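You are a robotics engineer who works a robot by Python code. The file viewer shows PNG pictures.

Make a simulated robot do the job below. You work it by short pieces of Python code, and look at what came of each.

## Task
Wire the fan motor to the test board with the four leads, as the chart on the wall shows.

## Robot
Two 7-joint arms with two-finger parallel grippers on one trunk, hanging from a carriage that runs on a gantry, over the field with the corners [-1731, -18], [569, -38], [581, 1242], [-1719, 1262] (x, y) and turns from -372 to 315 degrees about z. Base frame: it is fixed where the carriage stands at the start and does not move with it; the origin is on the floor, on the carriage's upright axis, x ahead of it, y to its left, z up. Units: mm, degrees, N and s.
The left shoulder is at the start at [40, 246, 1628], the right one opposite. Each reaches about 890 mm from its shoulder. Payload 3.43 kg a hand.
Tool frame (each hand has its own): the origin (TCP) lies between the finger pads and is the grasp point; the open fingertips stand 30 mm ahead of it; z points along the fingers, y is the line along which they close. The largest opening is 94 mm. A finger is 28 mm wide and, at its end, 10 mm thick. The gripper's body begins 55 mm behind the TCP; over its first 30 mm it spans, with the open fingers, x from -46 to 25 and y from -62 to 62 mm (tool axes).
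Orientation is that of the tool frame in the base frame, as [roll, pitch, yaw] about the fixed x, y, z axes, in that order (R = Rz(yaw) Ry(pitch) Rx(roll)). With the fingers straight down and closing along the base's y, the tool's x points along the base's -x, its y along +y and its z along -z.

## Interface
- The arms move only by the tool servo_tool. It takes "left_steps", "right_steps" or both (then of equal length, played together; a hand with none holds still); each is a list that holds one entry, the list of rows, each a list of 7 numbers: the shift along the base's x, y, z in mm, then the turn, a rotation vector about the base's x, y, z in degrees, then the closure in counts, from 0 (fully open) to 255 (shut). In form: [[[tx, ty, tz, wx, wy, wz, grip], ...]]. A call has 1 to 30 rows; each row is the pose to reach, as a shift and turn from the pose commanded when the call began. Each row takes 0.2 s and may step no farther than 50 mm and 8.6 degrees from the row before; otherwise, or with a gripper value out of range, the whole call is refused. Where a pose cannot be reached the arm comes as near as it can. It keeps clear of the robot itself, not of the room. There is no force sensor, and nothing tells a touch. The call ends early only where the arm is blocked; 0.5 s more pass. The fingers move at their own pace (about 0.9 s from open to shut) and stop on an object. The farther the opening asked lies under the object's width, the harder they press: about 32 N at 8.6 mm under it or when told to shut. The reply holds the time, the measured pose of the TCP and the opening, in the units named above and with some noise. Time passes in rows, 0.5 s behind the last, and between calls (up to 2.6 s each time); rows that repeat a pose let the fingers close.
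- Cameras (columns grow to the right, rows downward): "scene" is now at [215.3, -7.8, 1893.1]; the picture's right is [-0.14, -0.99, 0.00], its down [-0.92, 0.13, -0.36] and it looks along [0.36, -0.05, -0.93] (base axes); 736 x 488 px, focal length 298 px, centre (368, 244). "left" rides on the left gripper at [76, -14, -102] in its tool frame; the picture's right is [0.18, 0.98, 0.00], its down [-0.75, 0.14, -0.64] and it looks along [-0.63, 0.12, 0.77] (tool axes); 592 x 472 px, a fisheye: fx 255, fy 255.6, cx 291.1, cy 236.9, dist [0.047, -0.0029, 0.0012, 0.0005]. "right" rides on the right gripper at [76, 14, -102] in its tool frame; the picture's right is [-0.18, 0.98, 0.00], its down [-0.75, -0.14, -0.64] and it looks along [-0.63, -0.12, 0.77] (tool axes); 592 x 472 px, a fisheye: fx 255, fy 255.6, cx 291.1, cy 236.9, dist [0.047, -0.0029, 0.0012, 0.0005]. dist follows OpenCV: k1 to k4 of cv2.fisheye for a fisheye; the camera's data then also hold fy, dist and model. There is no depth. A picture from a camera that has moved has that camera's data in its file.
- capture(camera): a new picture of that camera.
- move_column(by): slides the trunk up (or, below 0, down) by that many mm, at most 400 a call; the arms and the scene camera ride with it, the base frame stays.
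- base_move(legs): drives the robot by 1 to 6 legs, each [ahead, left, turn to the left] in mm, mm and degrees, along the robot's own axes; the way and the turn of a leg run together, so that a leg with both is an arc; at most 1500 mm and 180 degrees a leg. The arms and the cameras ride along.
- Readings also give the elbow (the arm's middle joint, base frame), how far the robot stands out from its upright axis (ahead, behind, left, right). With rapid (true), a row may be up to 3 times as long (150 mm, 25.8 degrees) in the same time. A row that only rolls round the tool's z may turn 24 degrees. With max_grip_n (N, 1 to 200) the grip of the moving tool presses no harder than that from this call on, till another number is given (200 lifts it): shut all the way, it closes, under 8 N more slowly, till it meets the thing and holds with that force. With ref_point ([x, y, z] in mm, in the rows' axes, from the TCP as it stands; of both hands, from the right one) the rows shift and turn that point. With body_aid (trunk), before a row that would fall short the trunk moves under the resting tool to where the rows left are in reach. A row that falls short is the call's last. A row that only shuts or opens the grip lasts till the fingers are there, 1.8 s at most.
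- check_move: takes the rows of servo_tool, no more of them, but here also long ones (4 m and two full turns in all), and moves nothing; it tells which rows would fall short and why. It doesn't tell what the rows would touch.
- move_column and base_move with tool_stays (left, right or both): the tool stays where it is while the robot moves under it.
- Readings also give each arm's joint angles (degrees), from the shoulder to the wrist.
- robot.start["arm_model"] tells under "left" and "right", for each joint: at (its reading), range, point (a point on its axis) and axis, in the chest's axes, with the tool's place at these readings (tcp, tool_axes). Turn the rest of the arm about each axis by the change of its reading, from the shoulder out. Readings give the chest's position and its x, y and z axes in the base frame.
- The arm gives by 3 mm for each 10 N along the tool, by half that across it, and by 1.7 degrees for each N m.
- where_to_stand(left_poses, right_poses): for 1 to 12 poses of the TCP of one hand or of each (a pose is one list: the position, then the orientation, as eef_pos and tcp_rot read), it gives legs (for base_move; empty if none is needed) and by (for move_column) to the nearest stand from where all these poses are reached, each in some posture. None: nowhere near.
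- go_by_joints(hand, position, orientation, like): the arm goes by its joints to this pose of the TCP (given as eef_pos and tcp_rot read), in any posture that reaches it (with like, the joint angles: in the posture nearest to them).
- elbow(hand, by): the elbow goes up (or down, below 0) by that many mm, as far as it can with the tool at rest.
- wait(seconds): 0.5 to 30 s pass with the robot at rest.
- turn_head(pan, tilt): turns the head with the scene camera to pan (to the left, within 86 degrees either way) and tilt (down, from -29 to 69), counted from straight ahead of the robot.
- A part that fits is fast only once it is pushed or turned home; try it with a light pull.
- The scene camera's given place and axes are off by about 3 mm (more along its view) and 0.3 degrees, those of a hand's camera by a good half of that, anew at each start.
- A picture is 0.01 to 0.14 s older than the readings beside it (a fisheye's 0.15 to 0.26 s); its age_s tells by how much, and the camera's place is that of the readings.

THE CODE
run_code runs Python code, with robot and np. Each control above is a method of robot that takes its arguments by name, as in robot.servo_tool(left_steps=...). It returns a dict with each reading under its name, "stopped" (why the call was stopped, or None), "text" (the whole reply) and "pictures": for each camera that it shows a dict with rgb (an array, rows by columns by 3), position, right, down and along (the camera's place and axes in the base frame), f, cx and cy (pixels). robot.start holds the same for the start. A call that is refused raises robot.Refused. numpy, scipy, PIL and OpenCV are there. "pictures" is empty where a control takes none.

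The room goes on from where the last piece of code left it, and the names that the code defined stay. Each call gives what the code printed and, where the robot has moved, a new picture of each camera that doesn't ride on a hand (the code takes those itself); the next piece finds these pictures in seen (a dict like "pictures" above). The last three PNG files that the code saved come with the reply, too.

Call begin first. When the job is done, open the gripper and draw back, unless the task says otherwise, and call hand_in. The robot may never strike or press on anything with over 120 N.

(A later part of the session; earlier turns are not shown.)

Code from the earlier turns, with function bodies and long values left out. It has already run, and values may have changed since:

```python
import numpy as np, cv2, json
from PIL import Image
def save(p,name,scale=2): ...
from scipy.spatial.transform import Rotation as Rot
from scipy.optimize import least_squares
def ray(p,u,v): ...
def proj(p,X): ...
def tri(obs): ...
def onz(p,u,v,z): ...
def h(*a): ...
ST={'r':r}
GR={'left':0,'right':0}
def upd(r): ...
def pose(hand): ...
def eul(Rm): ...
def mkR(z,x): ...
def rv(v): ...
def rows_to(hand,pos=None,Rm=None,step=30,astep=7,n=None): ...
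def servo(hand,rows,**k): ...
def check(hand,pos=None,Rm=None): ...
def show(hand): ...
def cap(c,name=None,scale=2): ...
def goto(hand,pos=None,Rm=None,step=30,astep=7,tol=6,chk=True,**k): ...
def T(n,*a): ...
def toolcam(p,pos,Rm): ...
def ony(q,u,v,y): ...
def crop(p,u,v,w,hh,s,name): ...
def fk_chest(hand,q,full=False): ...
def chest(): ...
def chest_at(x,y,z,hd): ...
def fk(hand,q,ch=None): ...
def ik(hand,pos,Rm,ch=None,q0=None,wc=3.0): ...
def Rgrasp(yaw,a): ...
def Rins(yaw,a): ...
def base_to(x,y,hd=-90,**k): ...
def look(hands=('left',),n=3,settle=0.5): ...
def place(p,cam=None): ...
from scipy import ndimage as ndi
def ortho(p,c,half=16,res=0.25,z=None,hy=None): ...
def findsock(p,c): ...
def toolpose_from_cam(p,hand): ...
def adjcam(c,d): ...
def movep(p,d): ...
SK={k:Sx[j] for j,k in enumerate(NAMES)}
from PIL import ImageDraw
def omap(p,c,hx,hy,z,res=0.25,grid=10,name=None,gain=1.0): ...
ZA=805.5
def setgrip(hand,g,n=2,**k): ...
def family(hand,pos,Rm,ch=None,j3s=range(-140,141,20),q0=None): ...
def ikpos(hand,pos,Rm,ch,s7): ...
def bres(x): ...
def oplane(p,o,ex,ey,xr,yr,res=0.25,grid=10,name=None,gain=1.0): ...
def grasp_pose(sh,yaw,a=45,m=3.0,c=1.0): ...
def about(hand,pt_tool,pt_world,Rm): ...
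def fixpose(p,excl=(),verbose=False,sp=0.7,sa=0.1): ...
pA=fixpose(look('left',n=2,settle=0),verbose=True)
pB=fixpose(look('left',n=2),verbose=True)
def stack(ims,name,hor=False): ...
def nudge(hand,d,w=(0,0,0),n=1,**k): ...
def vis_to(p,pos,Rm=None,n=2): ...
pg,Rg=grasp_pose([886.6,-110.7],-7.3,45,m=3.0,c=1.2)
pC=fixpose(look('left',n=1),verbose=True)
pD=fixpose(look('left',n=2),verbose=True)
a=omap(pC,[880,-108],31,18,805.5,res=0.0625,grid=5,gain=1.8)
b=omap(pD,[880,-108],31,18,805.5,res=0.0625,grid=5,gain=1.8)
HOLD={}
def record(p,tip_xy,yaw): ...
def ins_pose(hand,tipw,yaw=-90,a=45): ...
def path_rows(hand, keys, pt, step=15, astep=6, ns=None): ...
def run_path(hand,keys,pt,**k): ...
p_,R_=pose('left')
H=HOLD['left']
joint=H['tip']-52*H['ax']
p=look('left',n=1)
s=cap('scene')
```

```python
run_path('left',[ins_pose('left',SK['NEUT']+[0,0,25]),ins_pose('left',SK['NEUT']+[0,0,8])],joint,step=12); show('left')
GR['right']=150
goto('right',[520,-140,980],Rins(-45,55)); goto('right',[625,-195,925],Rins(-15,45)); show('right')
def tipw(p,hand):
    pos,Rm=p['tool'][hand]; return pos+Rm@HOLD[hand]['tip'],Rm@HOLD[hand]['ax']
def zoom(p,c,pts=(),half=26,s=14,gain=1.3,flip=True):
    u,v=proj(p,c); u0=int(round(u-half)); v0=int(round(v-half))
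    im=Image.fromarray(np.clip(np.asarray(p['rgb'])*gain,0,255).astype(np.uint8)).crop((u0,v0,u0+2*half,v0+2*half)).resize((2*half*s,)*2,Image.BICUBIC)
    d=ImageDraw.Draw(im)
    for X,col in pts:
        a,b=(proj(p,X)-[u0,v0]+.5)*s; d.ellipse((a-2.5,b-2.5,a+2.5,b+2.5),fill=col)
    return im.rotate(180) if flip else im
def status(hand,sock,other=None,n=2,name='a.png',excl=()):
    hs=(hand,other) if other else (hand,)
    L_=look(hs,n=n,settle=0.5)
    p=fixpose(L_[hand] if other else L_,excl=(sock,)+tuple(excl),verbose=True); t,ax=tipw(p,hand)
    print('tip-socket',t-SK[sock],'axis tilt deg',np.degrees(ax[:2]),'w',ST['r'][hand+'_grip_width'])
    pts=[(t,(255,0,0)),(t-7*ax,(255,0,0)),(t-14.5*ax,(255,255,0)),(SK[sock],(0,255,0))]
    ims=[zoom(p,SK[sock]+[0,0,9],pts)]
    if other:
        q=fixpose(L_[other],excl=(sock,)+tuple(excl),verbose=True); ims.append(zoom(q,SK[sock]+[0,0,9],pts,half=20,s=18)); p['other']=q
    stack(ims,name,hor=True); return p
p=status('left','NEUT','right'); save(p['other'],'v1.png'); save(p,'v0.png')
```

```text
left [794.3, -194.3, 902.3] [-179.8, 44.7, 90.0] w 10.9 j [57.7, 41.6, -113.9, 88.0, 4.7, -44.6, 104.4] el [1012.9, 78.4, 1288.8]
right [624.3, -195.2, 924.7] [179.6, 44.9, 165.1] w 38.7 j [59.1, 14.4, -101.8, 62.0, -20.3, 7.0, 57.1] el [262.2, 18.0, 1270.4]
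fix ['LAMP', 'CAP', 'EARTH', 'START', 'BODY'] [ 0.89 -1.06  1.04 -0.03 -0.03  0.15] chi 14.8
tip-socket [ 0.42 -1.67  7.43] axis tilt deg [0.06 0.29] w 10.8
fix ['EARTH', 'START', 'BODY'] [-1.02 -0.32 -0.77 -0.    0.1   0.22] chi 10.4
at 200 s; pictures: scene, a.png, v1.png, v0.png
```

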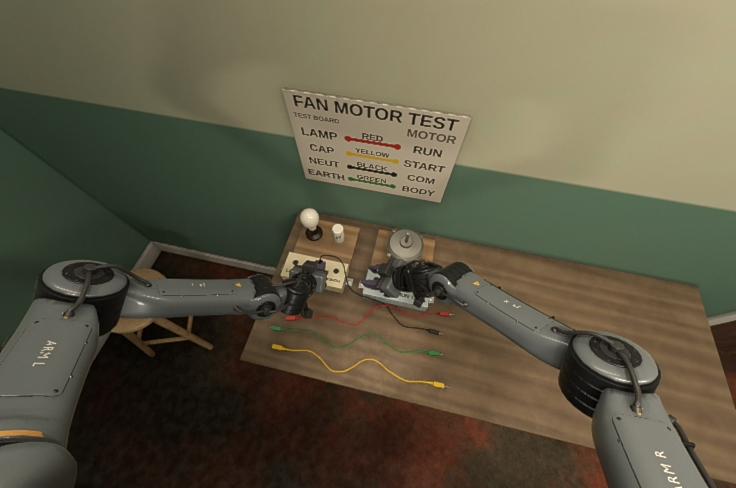

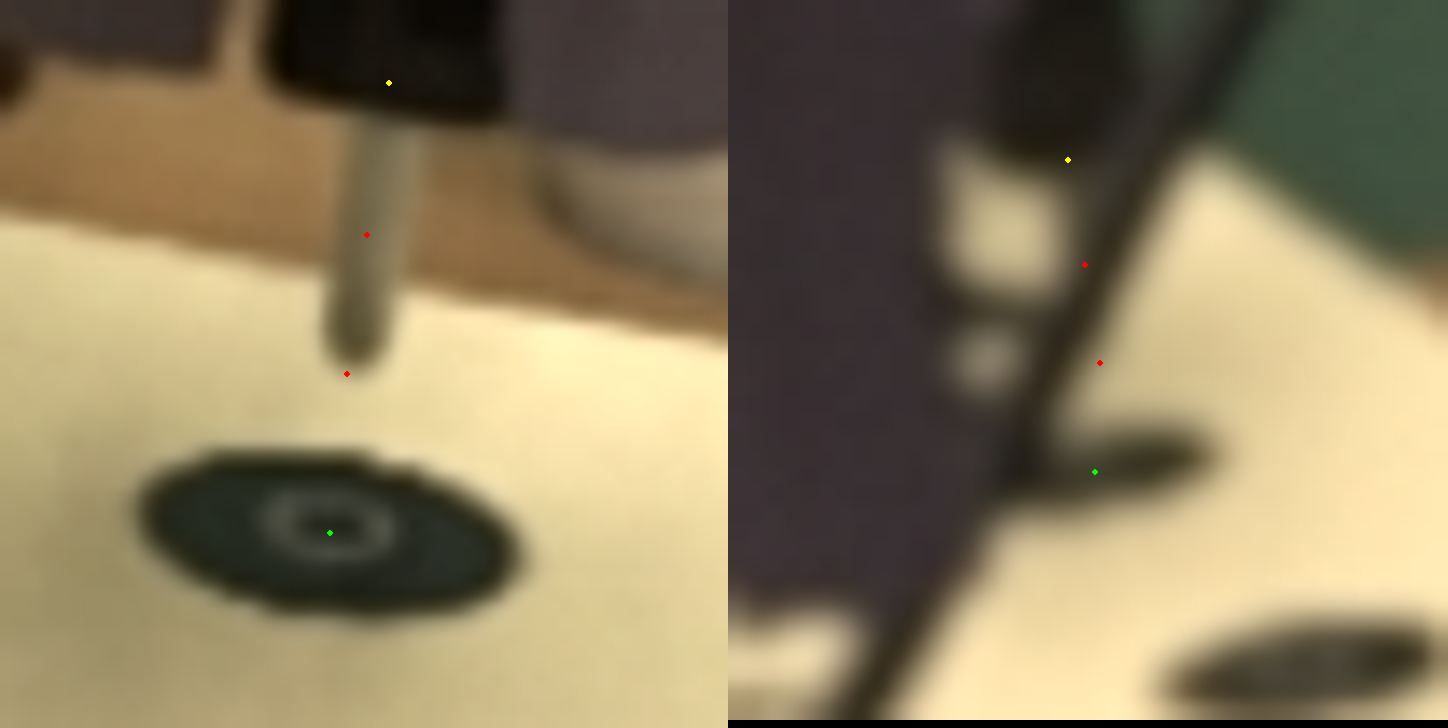

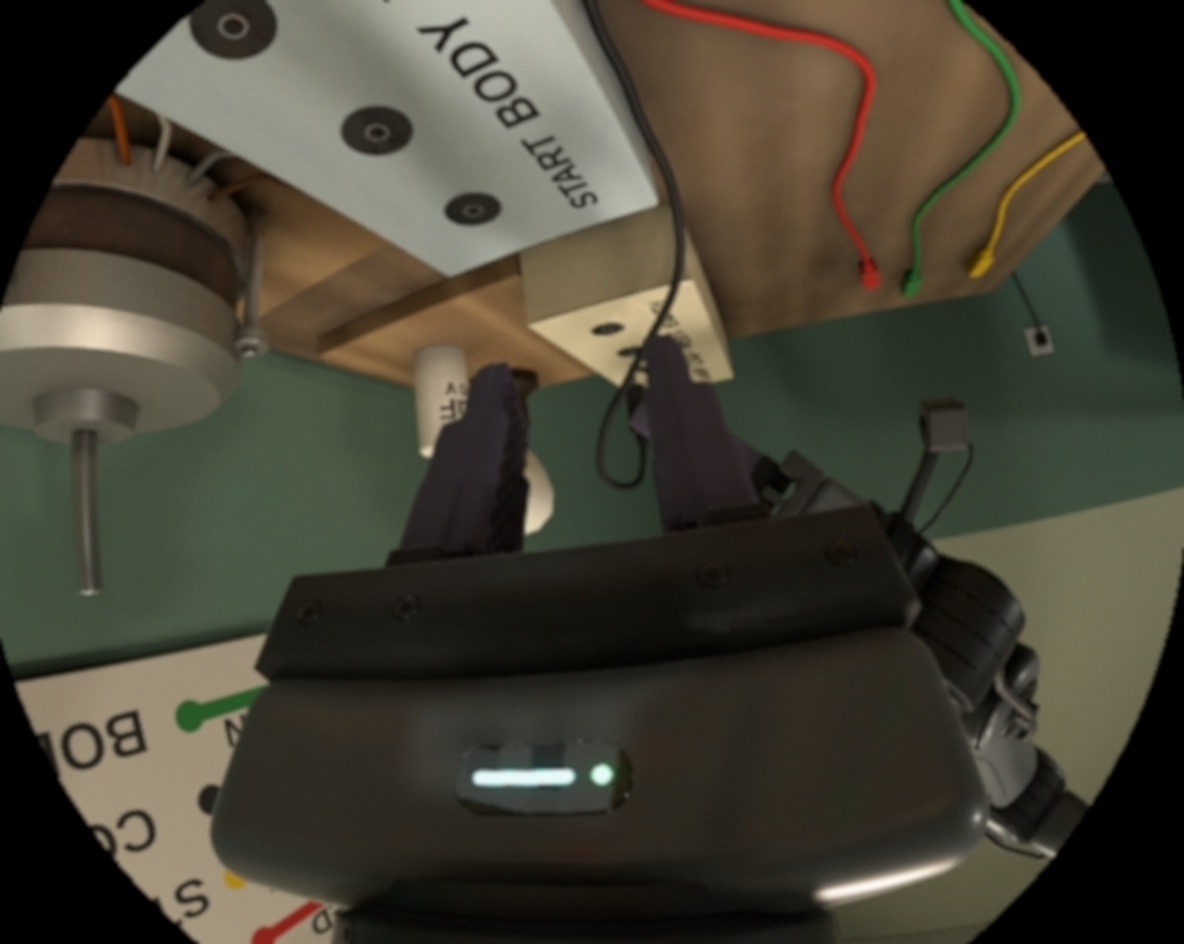

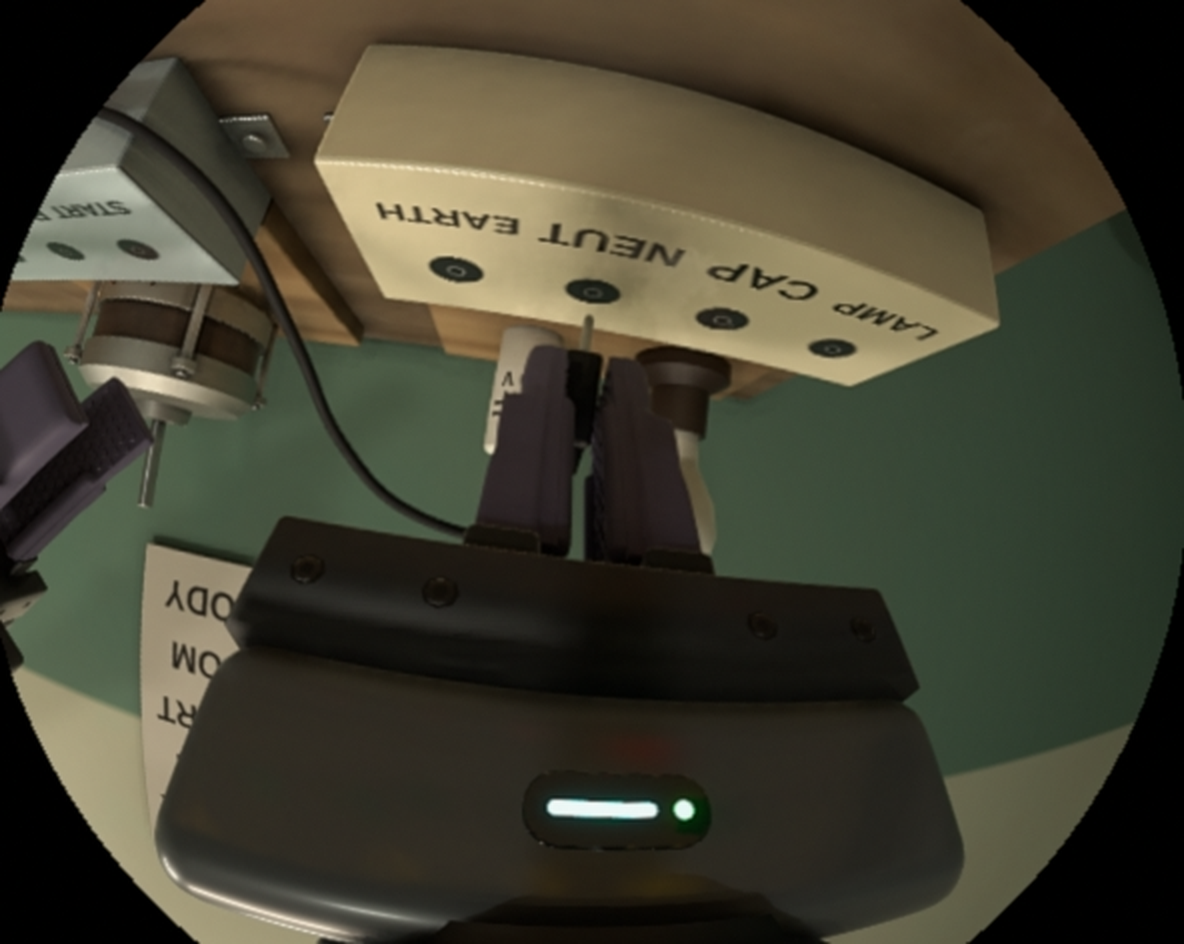

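```python
HOLD['left']['tip']=HOLD['left']['tip']+np.array([0,-0.3,0])
GR['right']=60
goto('right',[620,-225,930],Rins(-8,48)); show('right')
def align(p,sock,hgt,rot=True):
    hand=p['hand']; t,ax=tipw(p,hand); w=np.degrees(np.cross(ax,[0,0,-1])) if rot else np.zeros(3)
    if np.linalg.norm(w)<0.4: w=np.zeros(3)
    pos=p['tool'][hand][0]; d=SK[sock]+[0,0,hgt]-t - (rv(w)@(t-pos)-(t-pos))
    nudge(hand,d,w,n=max(2,int(np.linalg.norm(d)/5)))
align(p,'NEUT',3)
p=status('left','NEUT','right')
```

```text
right [619.6, -226.0, 929.1] [-180.0, 42.0, 172.4] w 71.6 j [63.1, 7.6, -105.0, 48.4, -26.1, 18.6, 52.9] el [305.4, 2.5, 1287.7]
fix ['LAMP', 'CAP', 'EARTH', 'START', 'BODY'] [-0.31  0.34  0.48  0.   -0.03  0.06] chi 7.5
tip-socket [-0.32  0.36  3.55] axis tilt deg [0.06 0.32] w 10.8
fix ['EARTH', 'START'] [-0.85  0.45  0.18  0.01 -0.06  0.12] chi 4.1
at 203 s; pictures: scene, a.png
```

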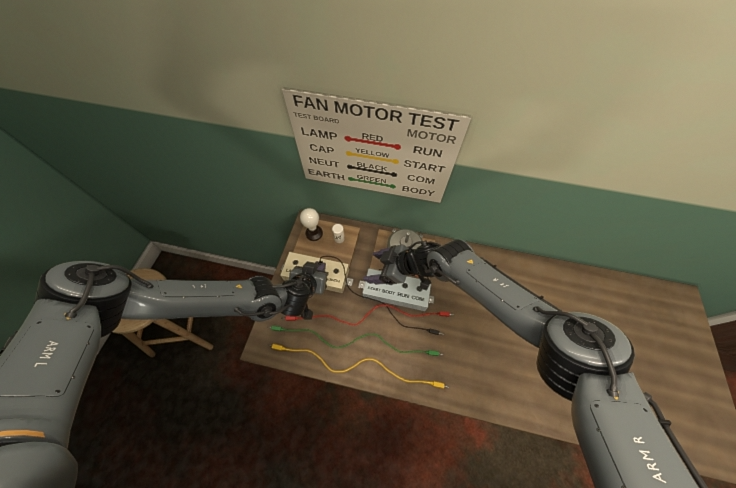

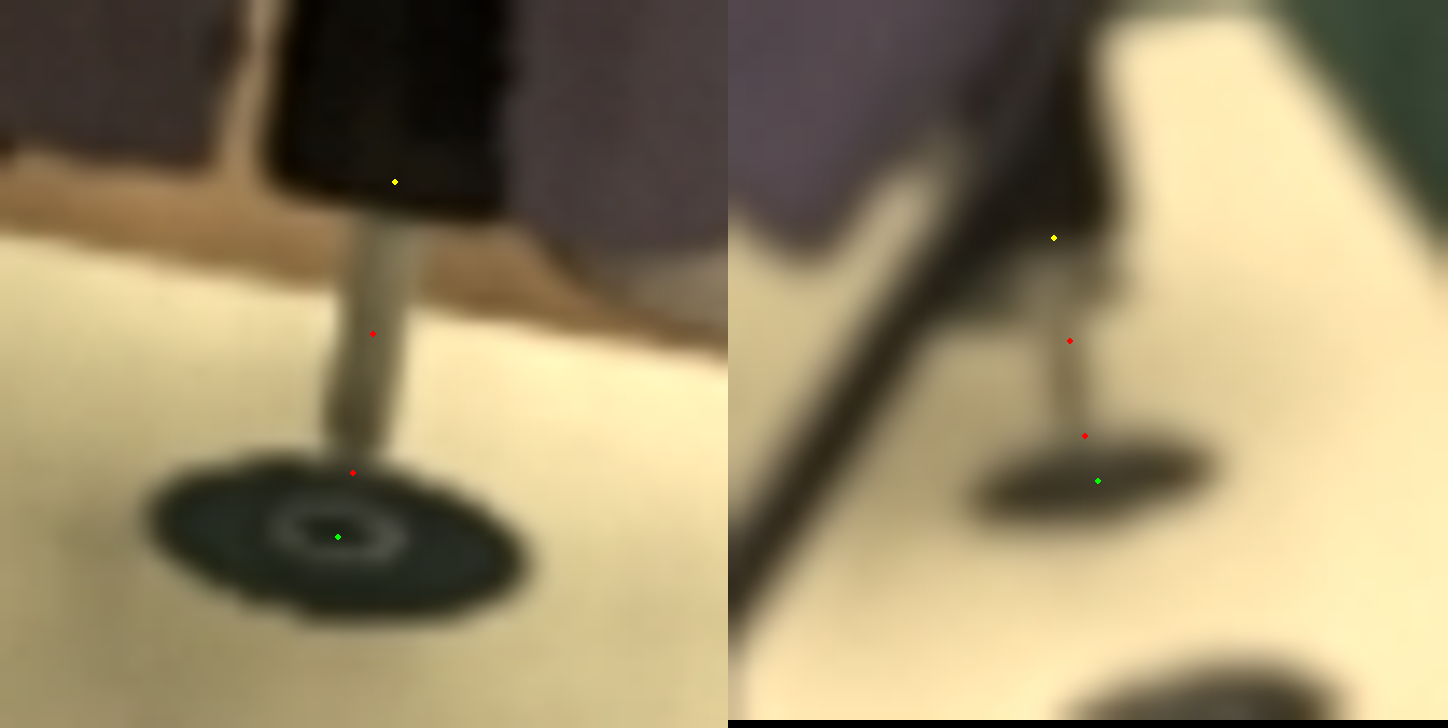

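```python
align(p,'NEUT',-4)
p=status('left','NEUT','right')
```

```text
fix ['LAMP', 'EARTH', 'START', 'BODY'] [ 0.42 -0.57  0.07 -0.01 -0.04 -0.03] chi 4.2
tip-socket [ 0.03 -0.35 -3.5 ] axis tilt deg [0.07 0.21] w 10.8
fix ['START'] [-0.26  0.33 -0.38  0.01  0.01  0.  ] chi 0.7
at 205 s; pictures: scene, a.png
```

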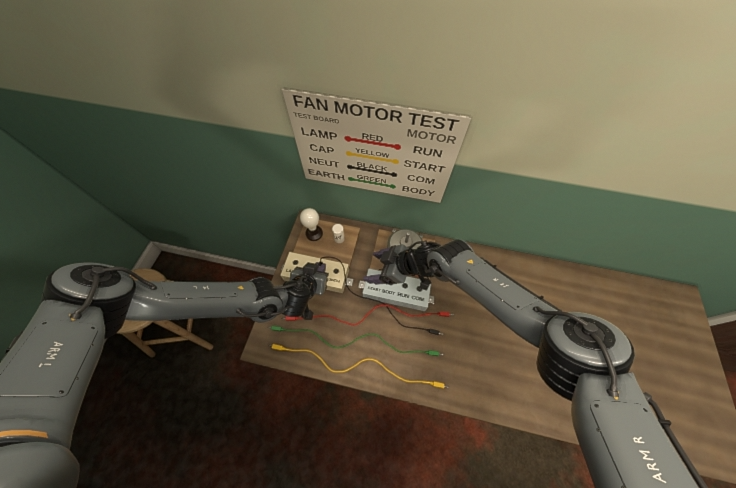

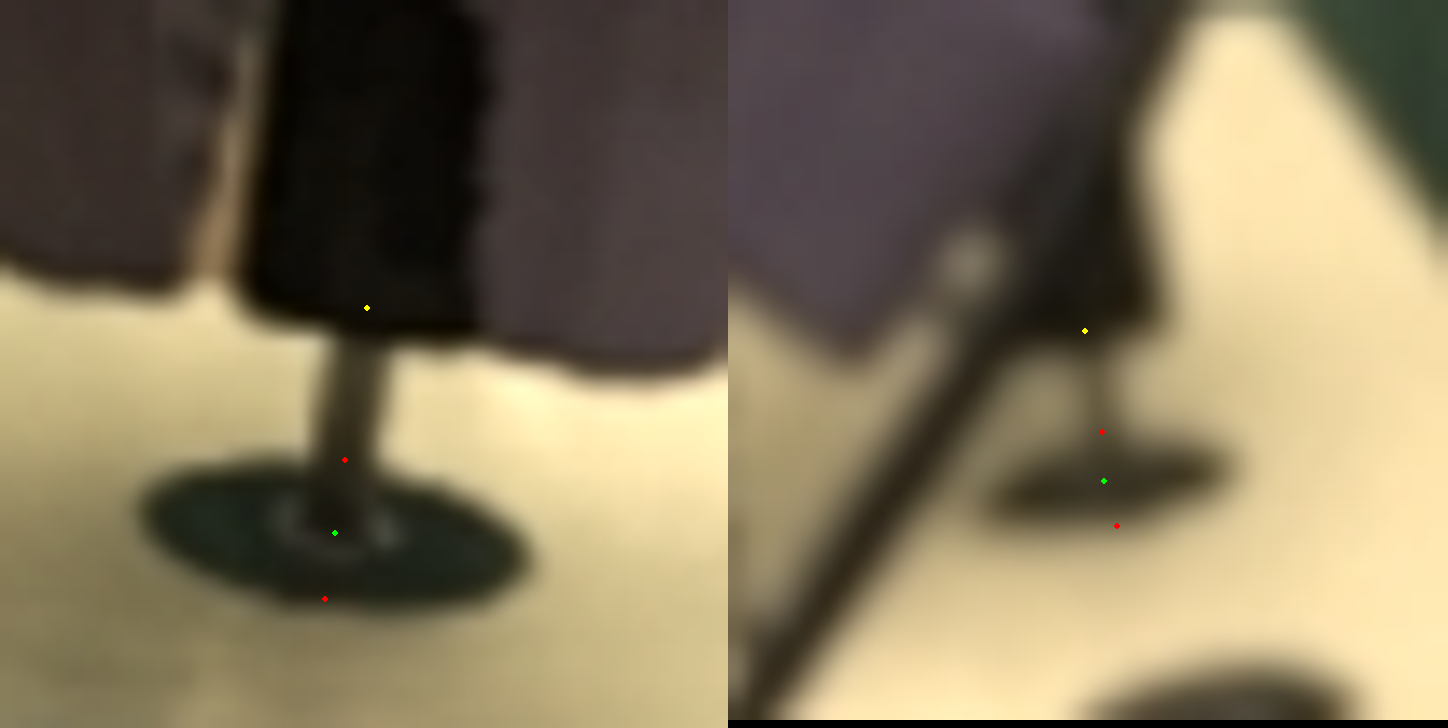

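```python
cmd=tipw(p,'left')[0][2]-SK['NEUT'][2]
for dz in (-4,-4,-3,-2):
    nudge('left',[0,0,dz],n=2); cmd+=dz
    p=status('left','NEUT','right',n=1); print('   commanded',round(cmd,1))
```

```text
fix ['LAMP', 'CAP', 'EARTH', 'START', 'BODY'] [ 0.86 -0.63  0.34 -0.01  0.02 -0.1 ] chi 8.0
tip-socket [ 0.04 -0.31 -7.43] axis tilt deg [0.01 0.21] w 10.8
fix ['EARTH', 'START'] [-0.71  0.38  0.04  0.01 -0.03  0.16] chi 4.4
   commanded -7.5
fix ['EARTH', 'START', 'BODY'] [ 1.19 -0.73 -0.16 -0.01 -0.09 -0.04] chi 6.9
tip-socket [ 0.09 -0.69 -8.99] axis tilt deg [-0.03  0.11] w 10.8
fix ['EARTH', 'START'] [-0.32  0.23 -0.45  0.01  0.03  0.09] chi 1.8
   commanded -11.5
fix ['LAMP', 'EARTH', 'START'] [-0.62 -0.35  0.51 -0.01 -0.08  0.02] chi 3.7
tip-socket [  0.1   -0.4  -12.27] axis tilt deg [0.03 0.01] w 10.8
fix ['EARTH', 'START'] [-0.35  0.24 -0.42  0.01  0.02  0.06] chi 1.2
   commanded -14.5
fix ['LAMP', 'CAP', 'EARTH', 'START'] [-0.31 -0.24 -0.65  0.   -0.09 -0.08] chi 7.7
tip-socket [  0.12  -0.37 -13.83] axis tilt deg [0.05 0.03] w 10.8
fix ['EARTH', 'START'] [-0.46  0.26 -0.41  0.01  0.01  0.05] chi 1.2
   commanded -16.5
at 212 s; pictures: scene, a.png
```

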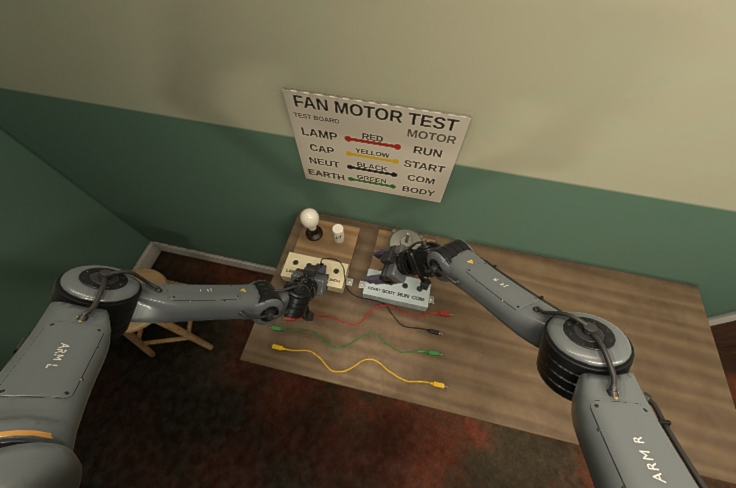

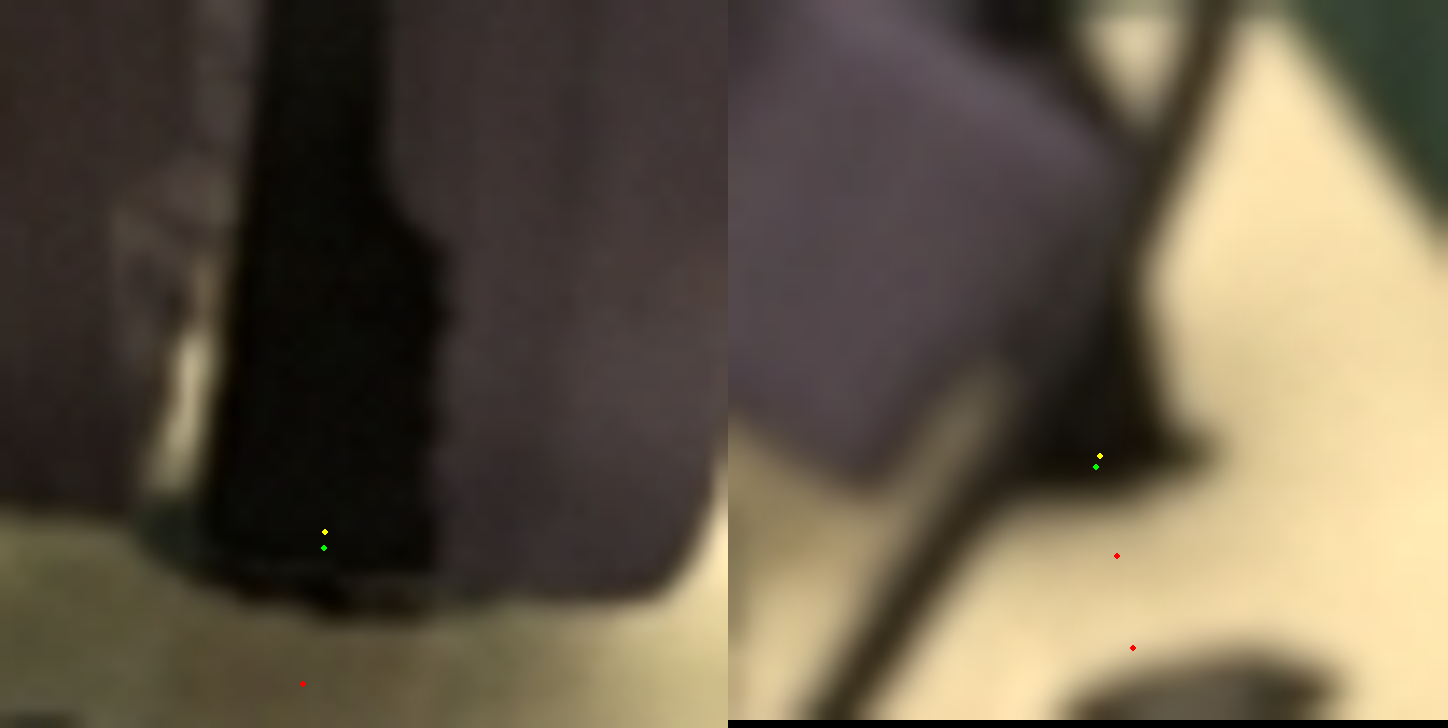

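```python
for dz in (-1.5,-1.5):
    nudge('left',[0,0,dz],n=2); cmd+=dz
    p=status('left','NEUT',None,n=1); print('   commanded',round(cmd,1))
```

```text
fix ['LAMP', 'EARTH', 'START'] [-0.24 -0.22 -0.7   0.   -0.07  0.02] chi 2.3
tip-socket [  0.17  -0.43 -14.18] axis tilt deg [ 0.03 -0.17] w 10.8
   commanded -18.0
fix ['LAMP', 'EARTH', 'START'] [ 0.24  0.36 -0.08  0.   -0.08 -0.04] chi 1.8
tip-socket [  0.18  -0.54 -14.22] axis tilt deg [ 0.12 -0.27] w 10.8
   commanded -19.5
at 215 s; pictures: scene, a.png
```

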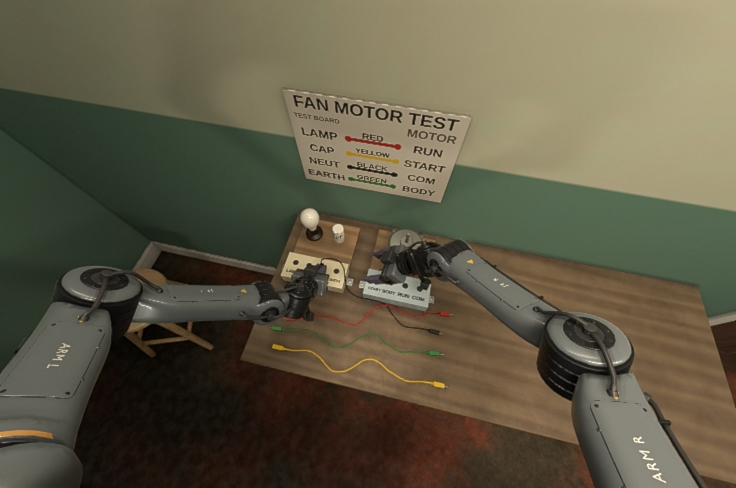

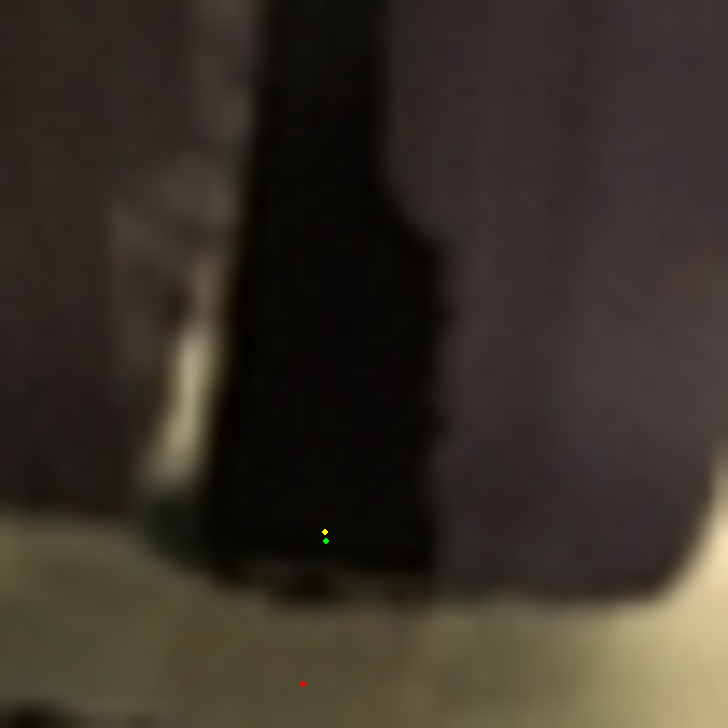

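```python
nudge('left',[0,0,6.3],n=3); cmd+=6.3
p=status('left','NEUT',None,n=1); print('   pull, commanded',round(cmd,1))
nudge('left',[0,0,-5],n=3); nudge('left',[0,0,3.5],n=2)
p=status('left','NEUT',None,n=1)
setgrip('left',185,n=3); show('left')
nudge('left',[0,25,15],n=4); nudge('left',[0,25,10],n=2)
L_=look(('left','right'),n=2); p=fixpose(L_['left'],excl=('NEUT',),verbose=True)
def boxpts(sock):
    c=SK[sock]; return [(c+[sx*5.5,sy*5.5,z],(255,0,0) if z==0 else (255,255,0)) for sx in (-1,1) for sy in (-1,1) for z in (0,28)]
q=fixpose(L_['right'],excl=('NEUT',))
stack([zoom(p,SK['NEUT']+[0,0,16],boxpts('NEUT'),half=30,s=12,gain=1.6),zoom(q,SK['NEUT']+[0,0,16],boxpts('NEUT'),half=24,s=15)],'a.png',hor=True)
save(p,'v0.png'); s=cap('scene'); crop(s,350,310,220,160,5,'b.png');
```

```text
fix ['LAMP', 'CAP', 'EARTH', 'START'] [ 0.28  0.55 -0.14  0.01 -0.05  0.07] chi 5.2
tip-socket [  0.2   -0.41 -14.12] axis tilt deg [0.08 0.23] w 10.8
   pull, commanded -13.2
fix ['LAMP', 'CAP', 'EARTH', 'START'] [ 0.27  0.43 -0.1   0.01 -0.12 -0.13] chi 6.6
tip-socket [  0.2   -0.42 -14.14] axis tilt deg [0.07 0.13] w 10.8
left [795.6, -193.5, 879.5] [-179.7, 44.9, 90.3] w 25.9 j [56.1, 38.9, -115.8, 83.3, 7.4, -42.9, 104.9] el [1002.0, 74.6, 1278.6]
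fix ['LAMP', 'CAP', 'EARTH', 'START', 'RUN'] [ 0.79  0.18 -0.15  0.01 -0.02 -0.13] chi 5.3
at 225 s; pictures: scene, a.png, v0.png, b.png
```

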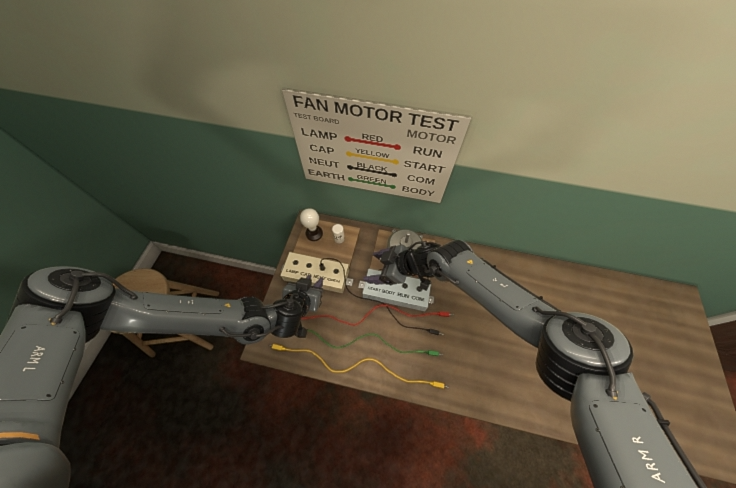

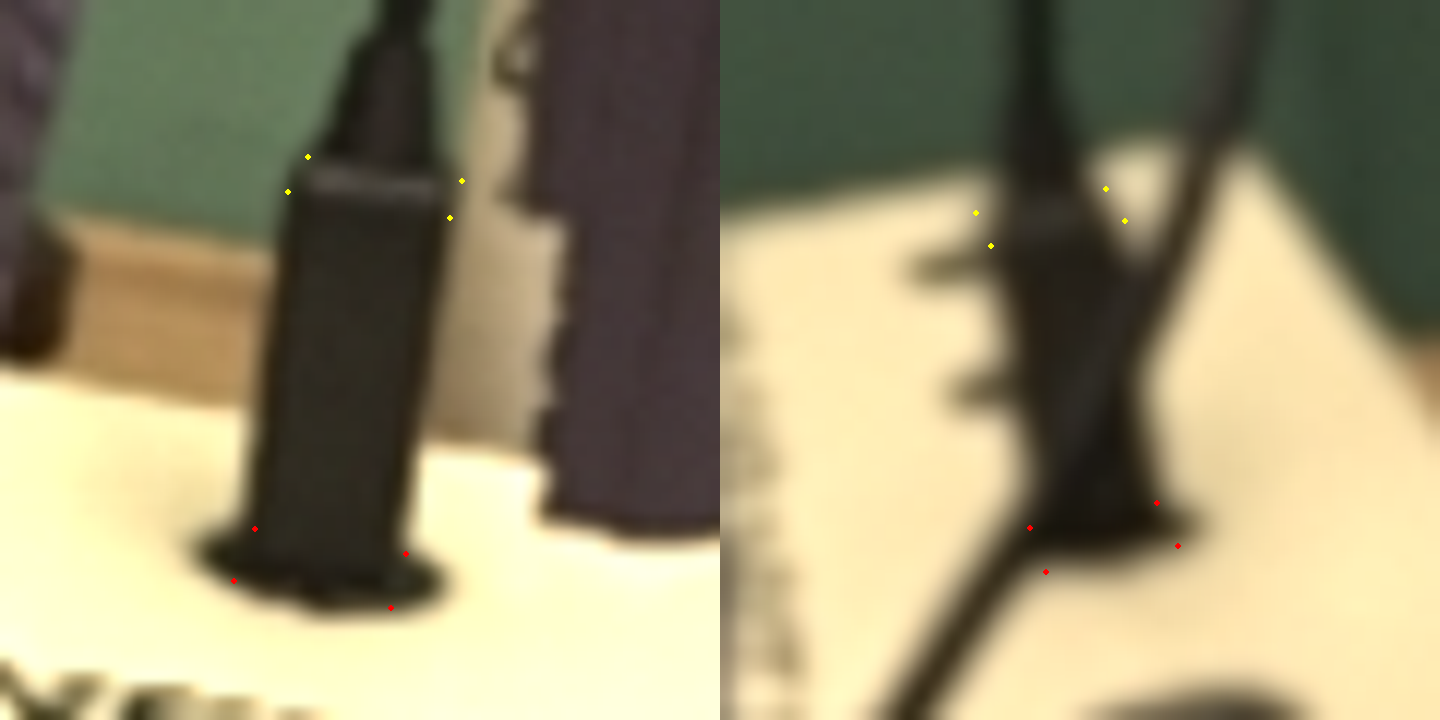

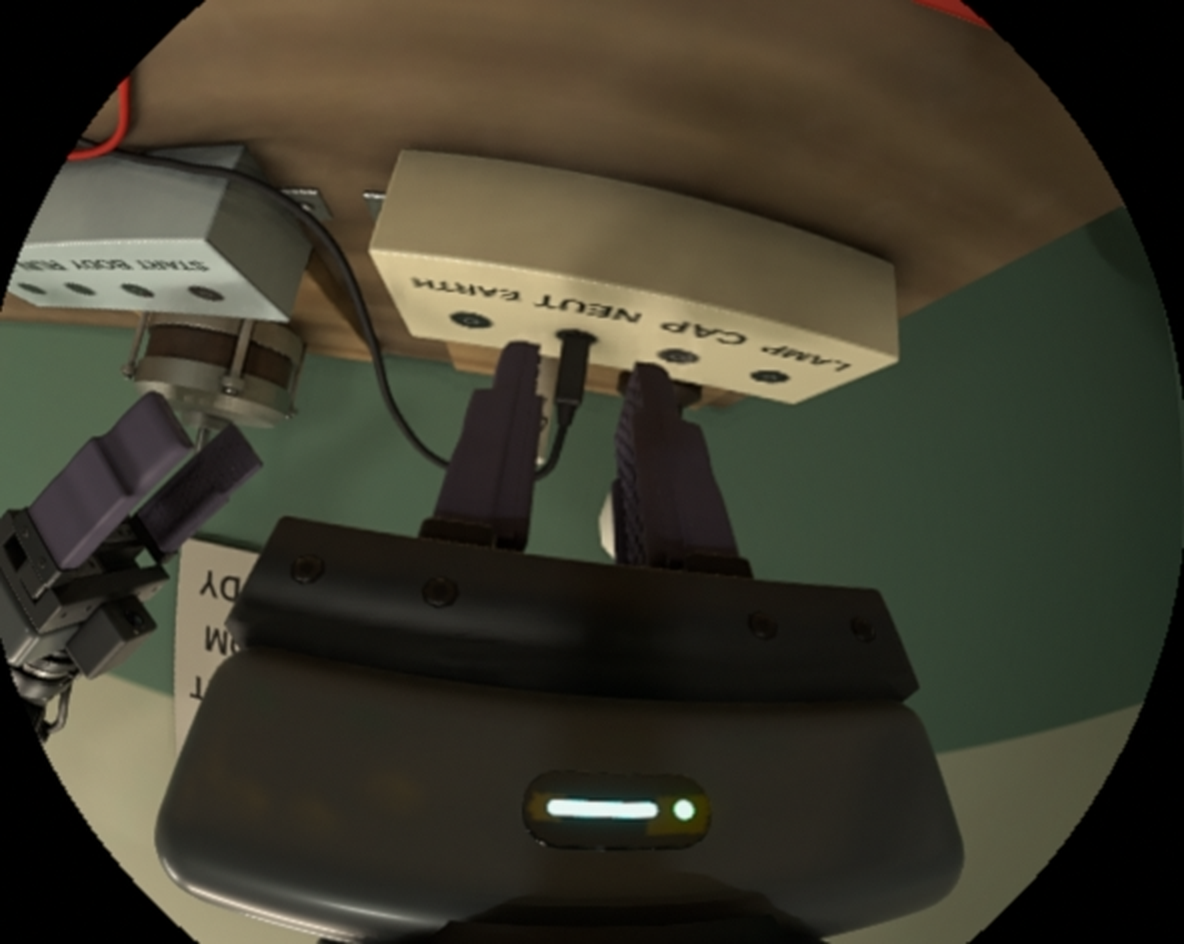

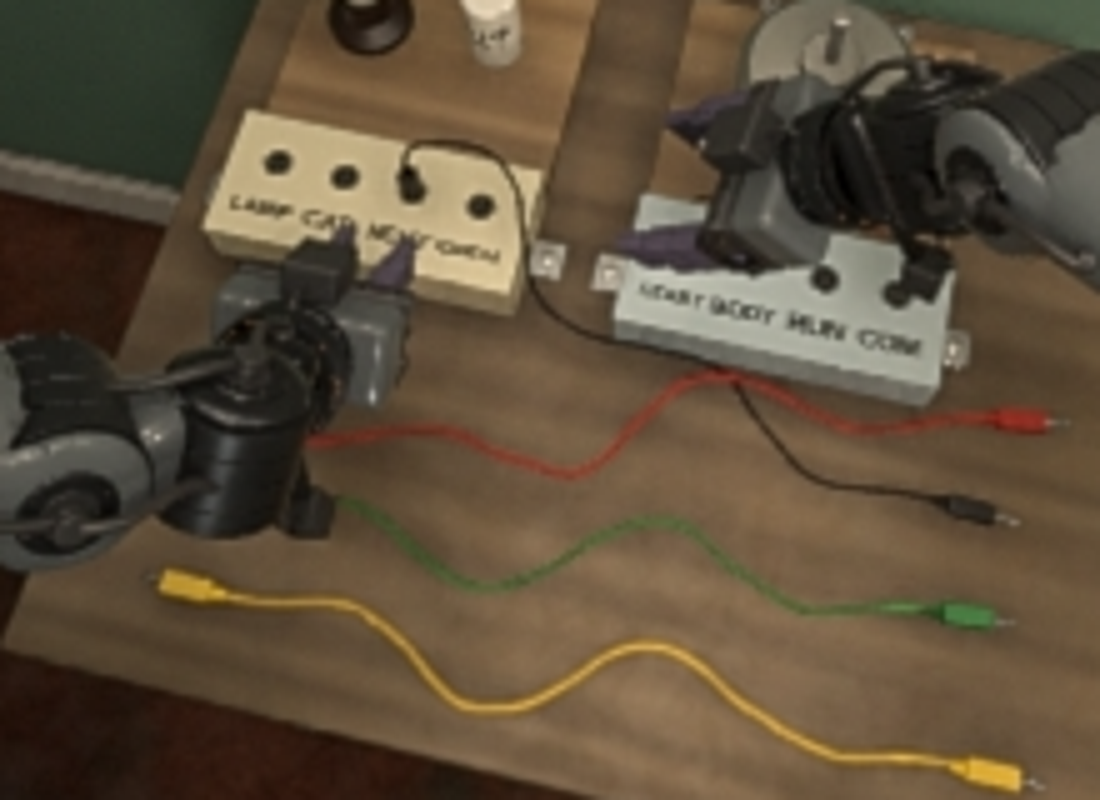

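```python
PIN=14.3
def softmask(rgb,col):
    a=np.asarray(rgb,float)+3; s=a.sum(2); r,g,b=[a[...,i]/s for i in range(3)]
    if col=='green': return (g-r+0.08)/0.33
    if col=='red': return (r-g-0.10)/0.38
    if col=='yellow': return (0.23-b)/0.15
    if col=='black': return None
def plug_pts(x,y,yaw):
    p=np.array([np.cos(np.radians(yaw)),np.sin(np.radians(yaw)),0]); q=np.array([-p[1],p[0],0]); o=np.array([x,y,ZA]); up=np.array([0,0,1.])
    pts=[]
    for l in (-1.0,-27.0):
        for s in (-1,1):
            for t in (-1,1):
                c=o+p*l+q*s*4.5+up*t*4.5; e=1 if l>-5 else -1
                pts+= [c+p*e,c+q*s,c+up*t]
    cone=[o+p*l+r*(q*np.cos(t)+up*np.sin(t)) for l,r in ((-28,4.3),(-36.5,2.9)) for t in np.linspace(0,6.28,12)]
    return np.array(pts),np.array(cone),o+p*PIN
def fit_plug(p,x,y,yaw,col,name=None):
    m=softmask(p['rgb'],col); o=None
    if m is not None:
      for it in range(2):
        b,c,t=plug_pts(x,y,yaw); uv=proj(p,np.r_[b,c[:12]]); u0,v0=np.floor(uv.min(0)-7).astype(int); u1,v1=np.ceil(uv.max(0)+7).astype(int)
        M=np.clip(m[v0:v1,u0:u1],-0.3,1.3); K=8
        def rend(v):
            b,c,t=plug_pts(*v[:3]); im=np.zeros(((v1-v0)*K,(u1-u0)*K),np.uint8)
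            for P_ in (b,c):
                hull=cv2.convexHull((((proj(p,P_)-[u0,v0]+.5)*K-.5)*16).astype(np.int32)); cv2.fillConvexPoly(im,hull,255,cv2.LINE_AA,4)
            return ndi.gaussian_filter(cv2.resize(im.astype(np.float32)/255,(u1-u0,v1-v0),interpolation=cv2.INTER_AREA),1.2)
        Ms=ndi.gaussian_filter(M,0.8)
        def res(v): return (rend(v)*v[3]+v[4]-Ms).ravel()
        def jac(v):
            return np.stack([(res(v+d)-res(v-d))/(2*d.sum()) for d in np.diag([.2,.2,.7,.01,.01])],1)
        o=least_squares(res,[x,y,yaw,1,0],jac=jac,loss='soft_l1',f_scale=0.15,max_nfev=30); x,y,yaw=o.x[:3]
      print('plug',np.round(o.x,2))
    if name: plug_view(p,x,y,yaw).save(name)
    return x,y,yaw
def plug_view(p,x,y,yaw,gain=1.6,half=42,s=9):
    b,c,t=plug_pts(x,y,yaw); ctr=(np.array([x,y,ZA])*2+c[-1])/3
    u,v=proj(p,ctr); u0=int(round(u-half*.7)); v0=int(round(v-half*1.2))
    im=Image.fromarray(np.clip(np.asarray(p['rgb'])*gain,0,255).astype(np.uint8)).crop((u0,v0,u0+int(1.4*half),v0+int(2.4*half))); im=im.resize((im.width*s,im.height*s),Image.BICUBIC); d=ImageDraw.Draw(im)
    for P_ in (b,c):
        hull=cv2.convexHull(((proj(p,P_)-[u0,v0]+.5)*s).astype(np.float32))[:,0]; d.line([tuple(z) for z in np.r_[hull,hull[:1]]],fill=(0,255,255))
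    for X in (t,(t+[x,y,ZA])/2):
        a,b_=(proj(p,X)-[u0,v0]+.5)*s; d.ellipse((a-2,b_-2,a+2,b_+2),fill=(255,0,255))
    return im
goto('right',[560,-150,1000],Rins(-40,55)); goto('right',[400,-100,1000],Rins(-90,70)); show('right')
GR['left']=170
goto('left',[820,-90,950]); 
pg,Rg=grasp_pose([898,-16],3,45)
run_path('left',[(pg+[0,0,70],Rg)],np.zeros(3)); goto('left',pg+[0,0,16],Rg,step=15); show('left')
p=fixpose(look('left',n=2),verbose=True); PL=fit_plug(p,898,-16,3,'green','a.png'); save(p,'v0.png')
```

```text
right [400.6, -101.0, 998.6] [-179.8, 20.2, 90.2] w 71.6 j [58.9, 40.6, -87.2, 108.2, -67.7, -45.4, 147.1] el [122.6, 61.7, 1304.2]
left [862.7, -19.5, 850.1] [-180.0, -44.9, 3.2] w 30.9 j [63.6, 6.3, -138.4, 66.1, -78.8, -18.1, 81.5] el [829.3, 8.0, 1274.6]
fix ['LAMP', 'CAP', 'EARTH'] [ 0.32 -0.59 -0.7   0.05 -0.1  -0.09] chi 7.4
plug [899.71 -15.6    4.97   0.9    0.02]
at 237 s; pictures: scene, a.png, v0.png
```

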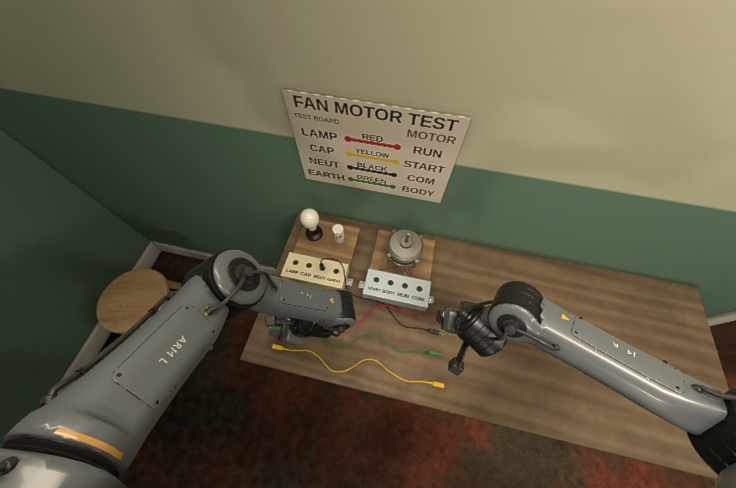

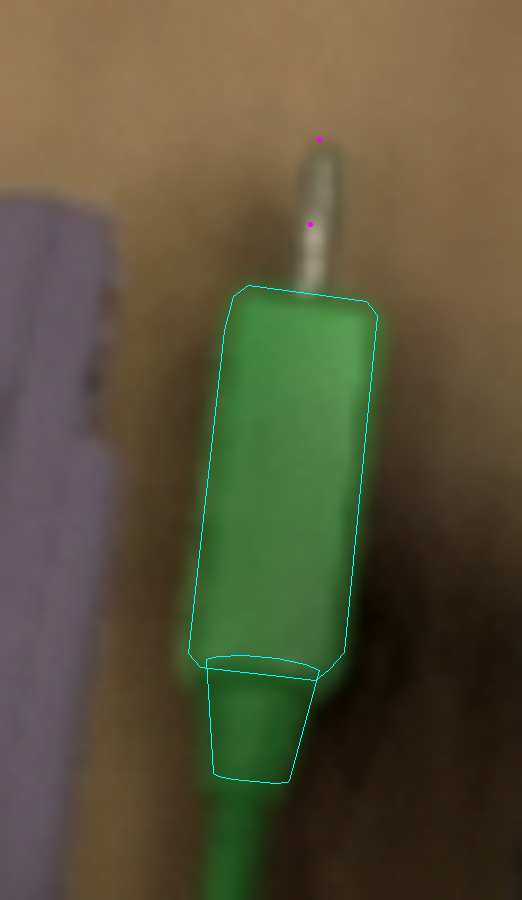

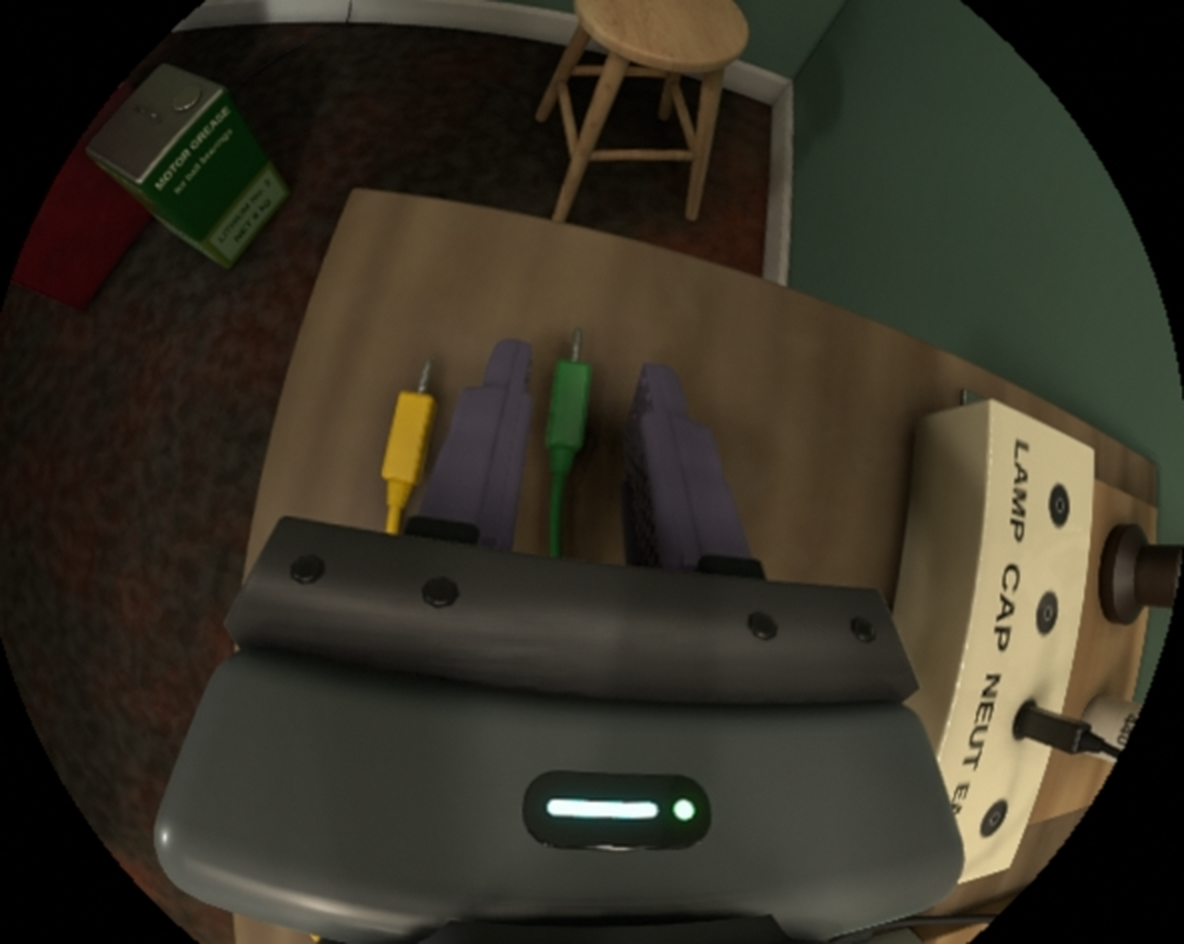

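```python
YOFF={'left':-0.45,'right':0.0}
def pick(hand,p,PL,col,a=45,excl=(),gopen=190,c=1.0):
    pg,Rg=grasp_pose(PL[:2],PL[2],a,m=3.0,c=c); GR[hand]=gopen
    vis_to(p,pg+[0,0,3],Rg,n=4); p=fixpose(look(hand,n=1),excl); print('err',p['tool'][hand][0]-pg)
    if col!='black': PL=fit_plug(p,*PL,col)
    pg,Rg=grasp_pose(PL[:2],PL[2],a,m=3.0,c=c)
    vis_to(p,pg,Rg,n=2); pC=fixpose(look(hand,n=2),excl,verbose=True); print('err',pC['tool'][hand][0]-pg)
    if col!='black': PL=fit_plug(pC,*PL,col)
    setgrip(hand,255,n=6,max_grip_n=200); show(hand)
    pD=fixpose(look(hand,n=2),excl); print('moved by',pD['tool'][hand][0]-pC['tool'][hand][0])
    record(pC,plug_pts(*PL)[2][:2],PL[2]); H=HOLD[hand]; H['tip'][1]=YOFF[hand]; H['ax'][1]=0; H['ax']/=np.linalg.norm(H['ax']); H['joint']=H['tip']-51*H['ax']; H['a']=a; H['ref']=pD
    stack([plug_view(pC,*PL),plug_view(pD,*PL)],'a.png',hor=True)
    assert 9<ST['r'][hand+'_grip_width']<12
    return PL
pick('left',p,PL,'green',excl=('NEUT',))
p_,R_=pose('left'); joint=HOLD['left']['joint']
run_path('left',[(p_+[-3,0,30],R_),(p_+[-25,-10,85],R_)],joint,step=10); show('left')
run_path('left',[ins_pose('left',[770,-130,875])],joint); show('left')
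p=look('left',n=1); save(p,'v0.png'); s=cap('scene'); crop(s,350,310,220,160,5,'b.png');
```

```text
err [ 0.   -0.24  2.84]
plug [899.75 -15.8    5.19   0.76   0.05]
fix ['LAMP', 'CAP', 'EARTH'] [-0.25 -1.08 -0.29  0.03 -0.01 -0.1 ] chi 9.9
err [ 0.93  0.   -0.3 ]
plug [899.96 -16.14   4.96   0.74   0.05]
left [866.2, -17.4, 831.4] [-180.0, -44.9, 5.3] w 10.9 j [60.6, 5.3, -138.5, 60.0, -77.2, -16.6, 79.6] el [822.4, 19.5, 1261.2]
moved by [-0.12  0.02 -0.86]
[15.19  0.36 52.29] [0.71 0.   0.71]
left [840.5, -27.0, 918.0] [-180.0, -44.9, 5.3] w 10.9 j [73.7, 6.2, -138.1, 78.9, -84.0, -11.2, 89.4] el [821.4, -20.3, 1329.2]
left [770.7, -104.0, 921.8] [179.9, 45.1, 89.8] w 10.9 j [60.6, 43.7, -126.6, 103.9, 19.8, -57.4, 98.9] el [1025.4, 85.4, 1301.3]
at 253 s; pictures: scene, a.png, v0.png, b.png
```

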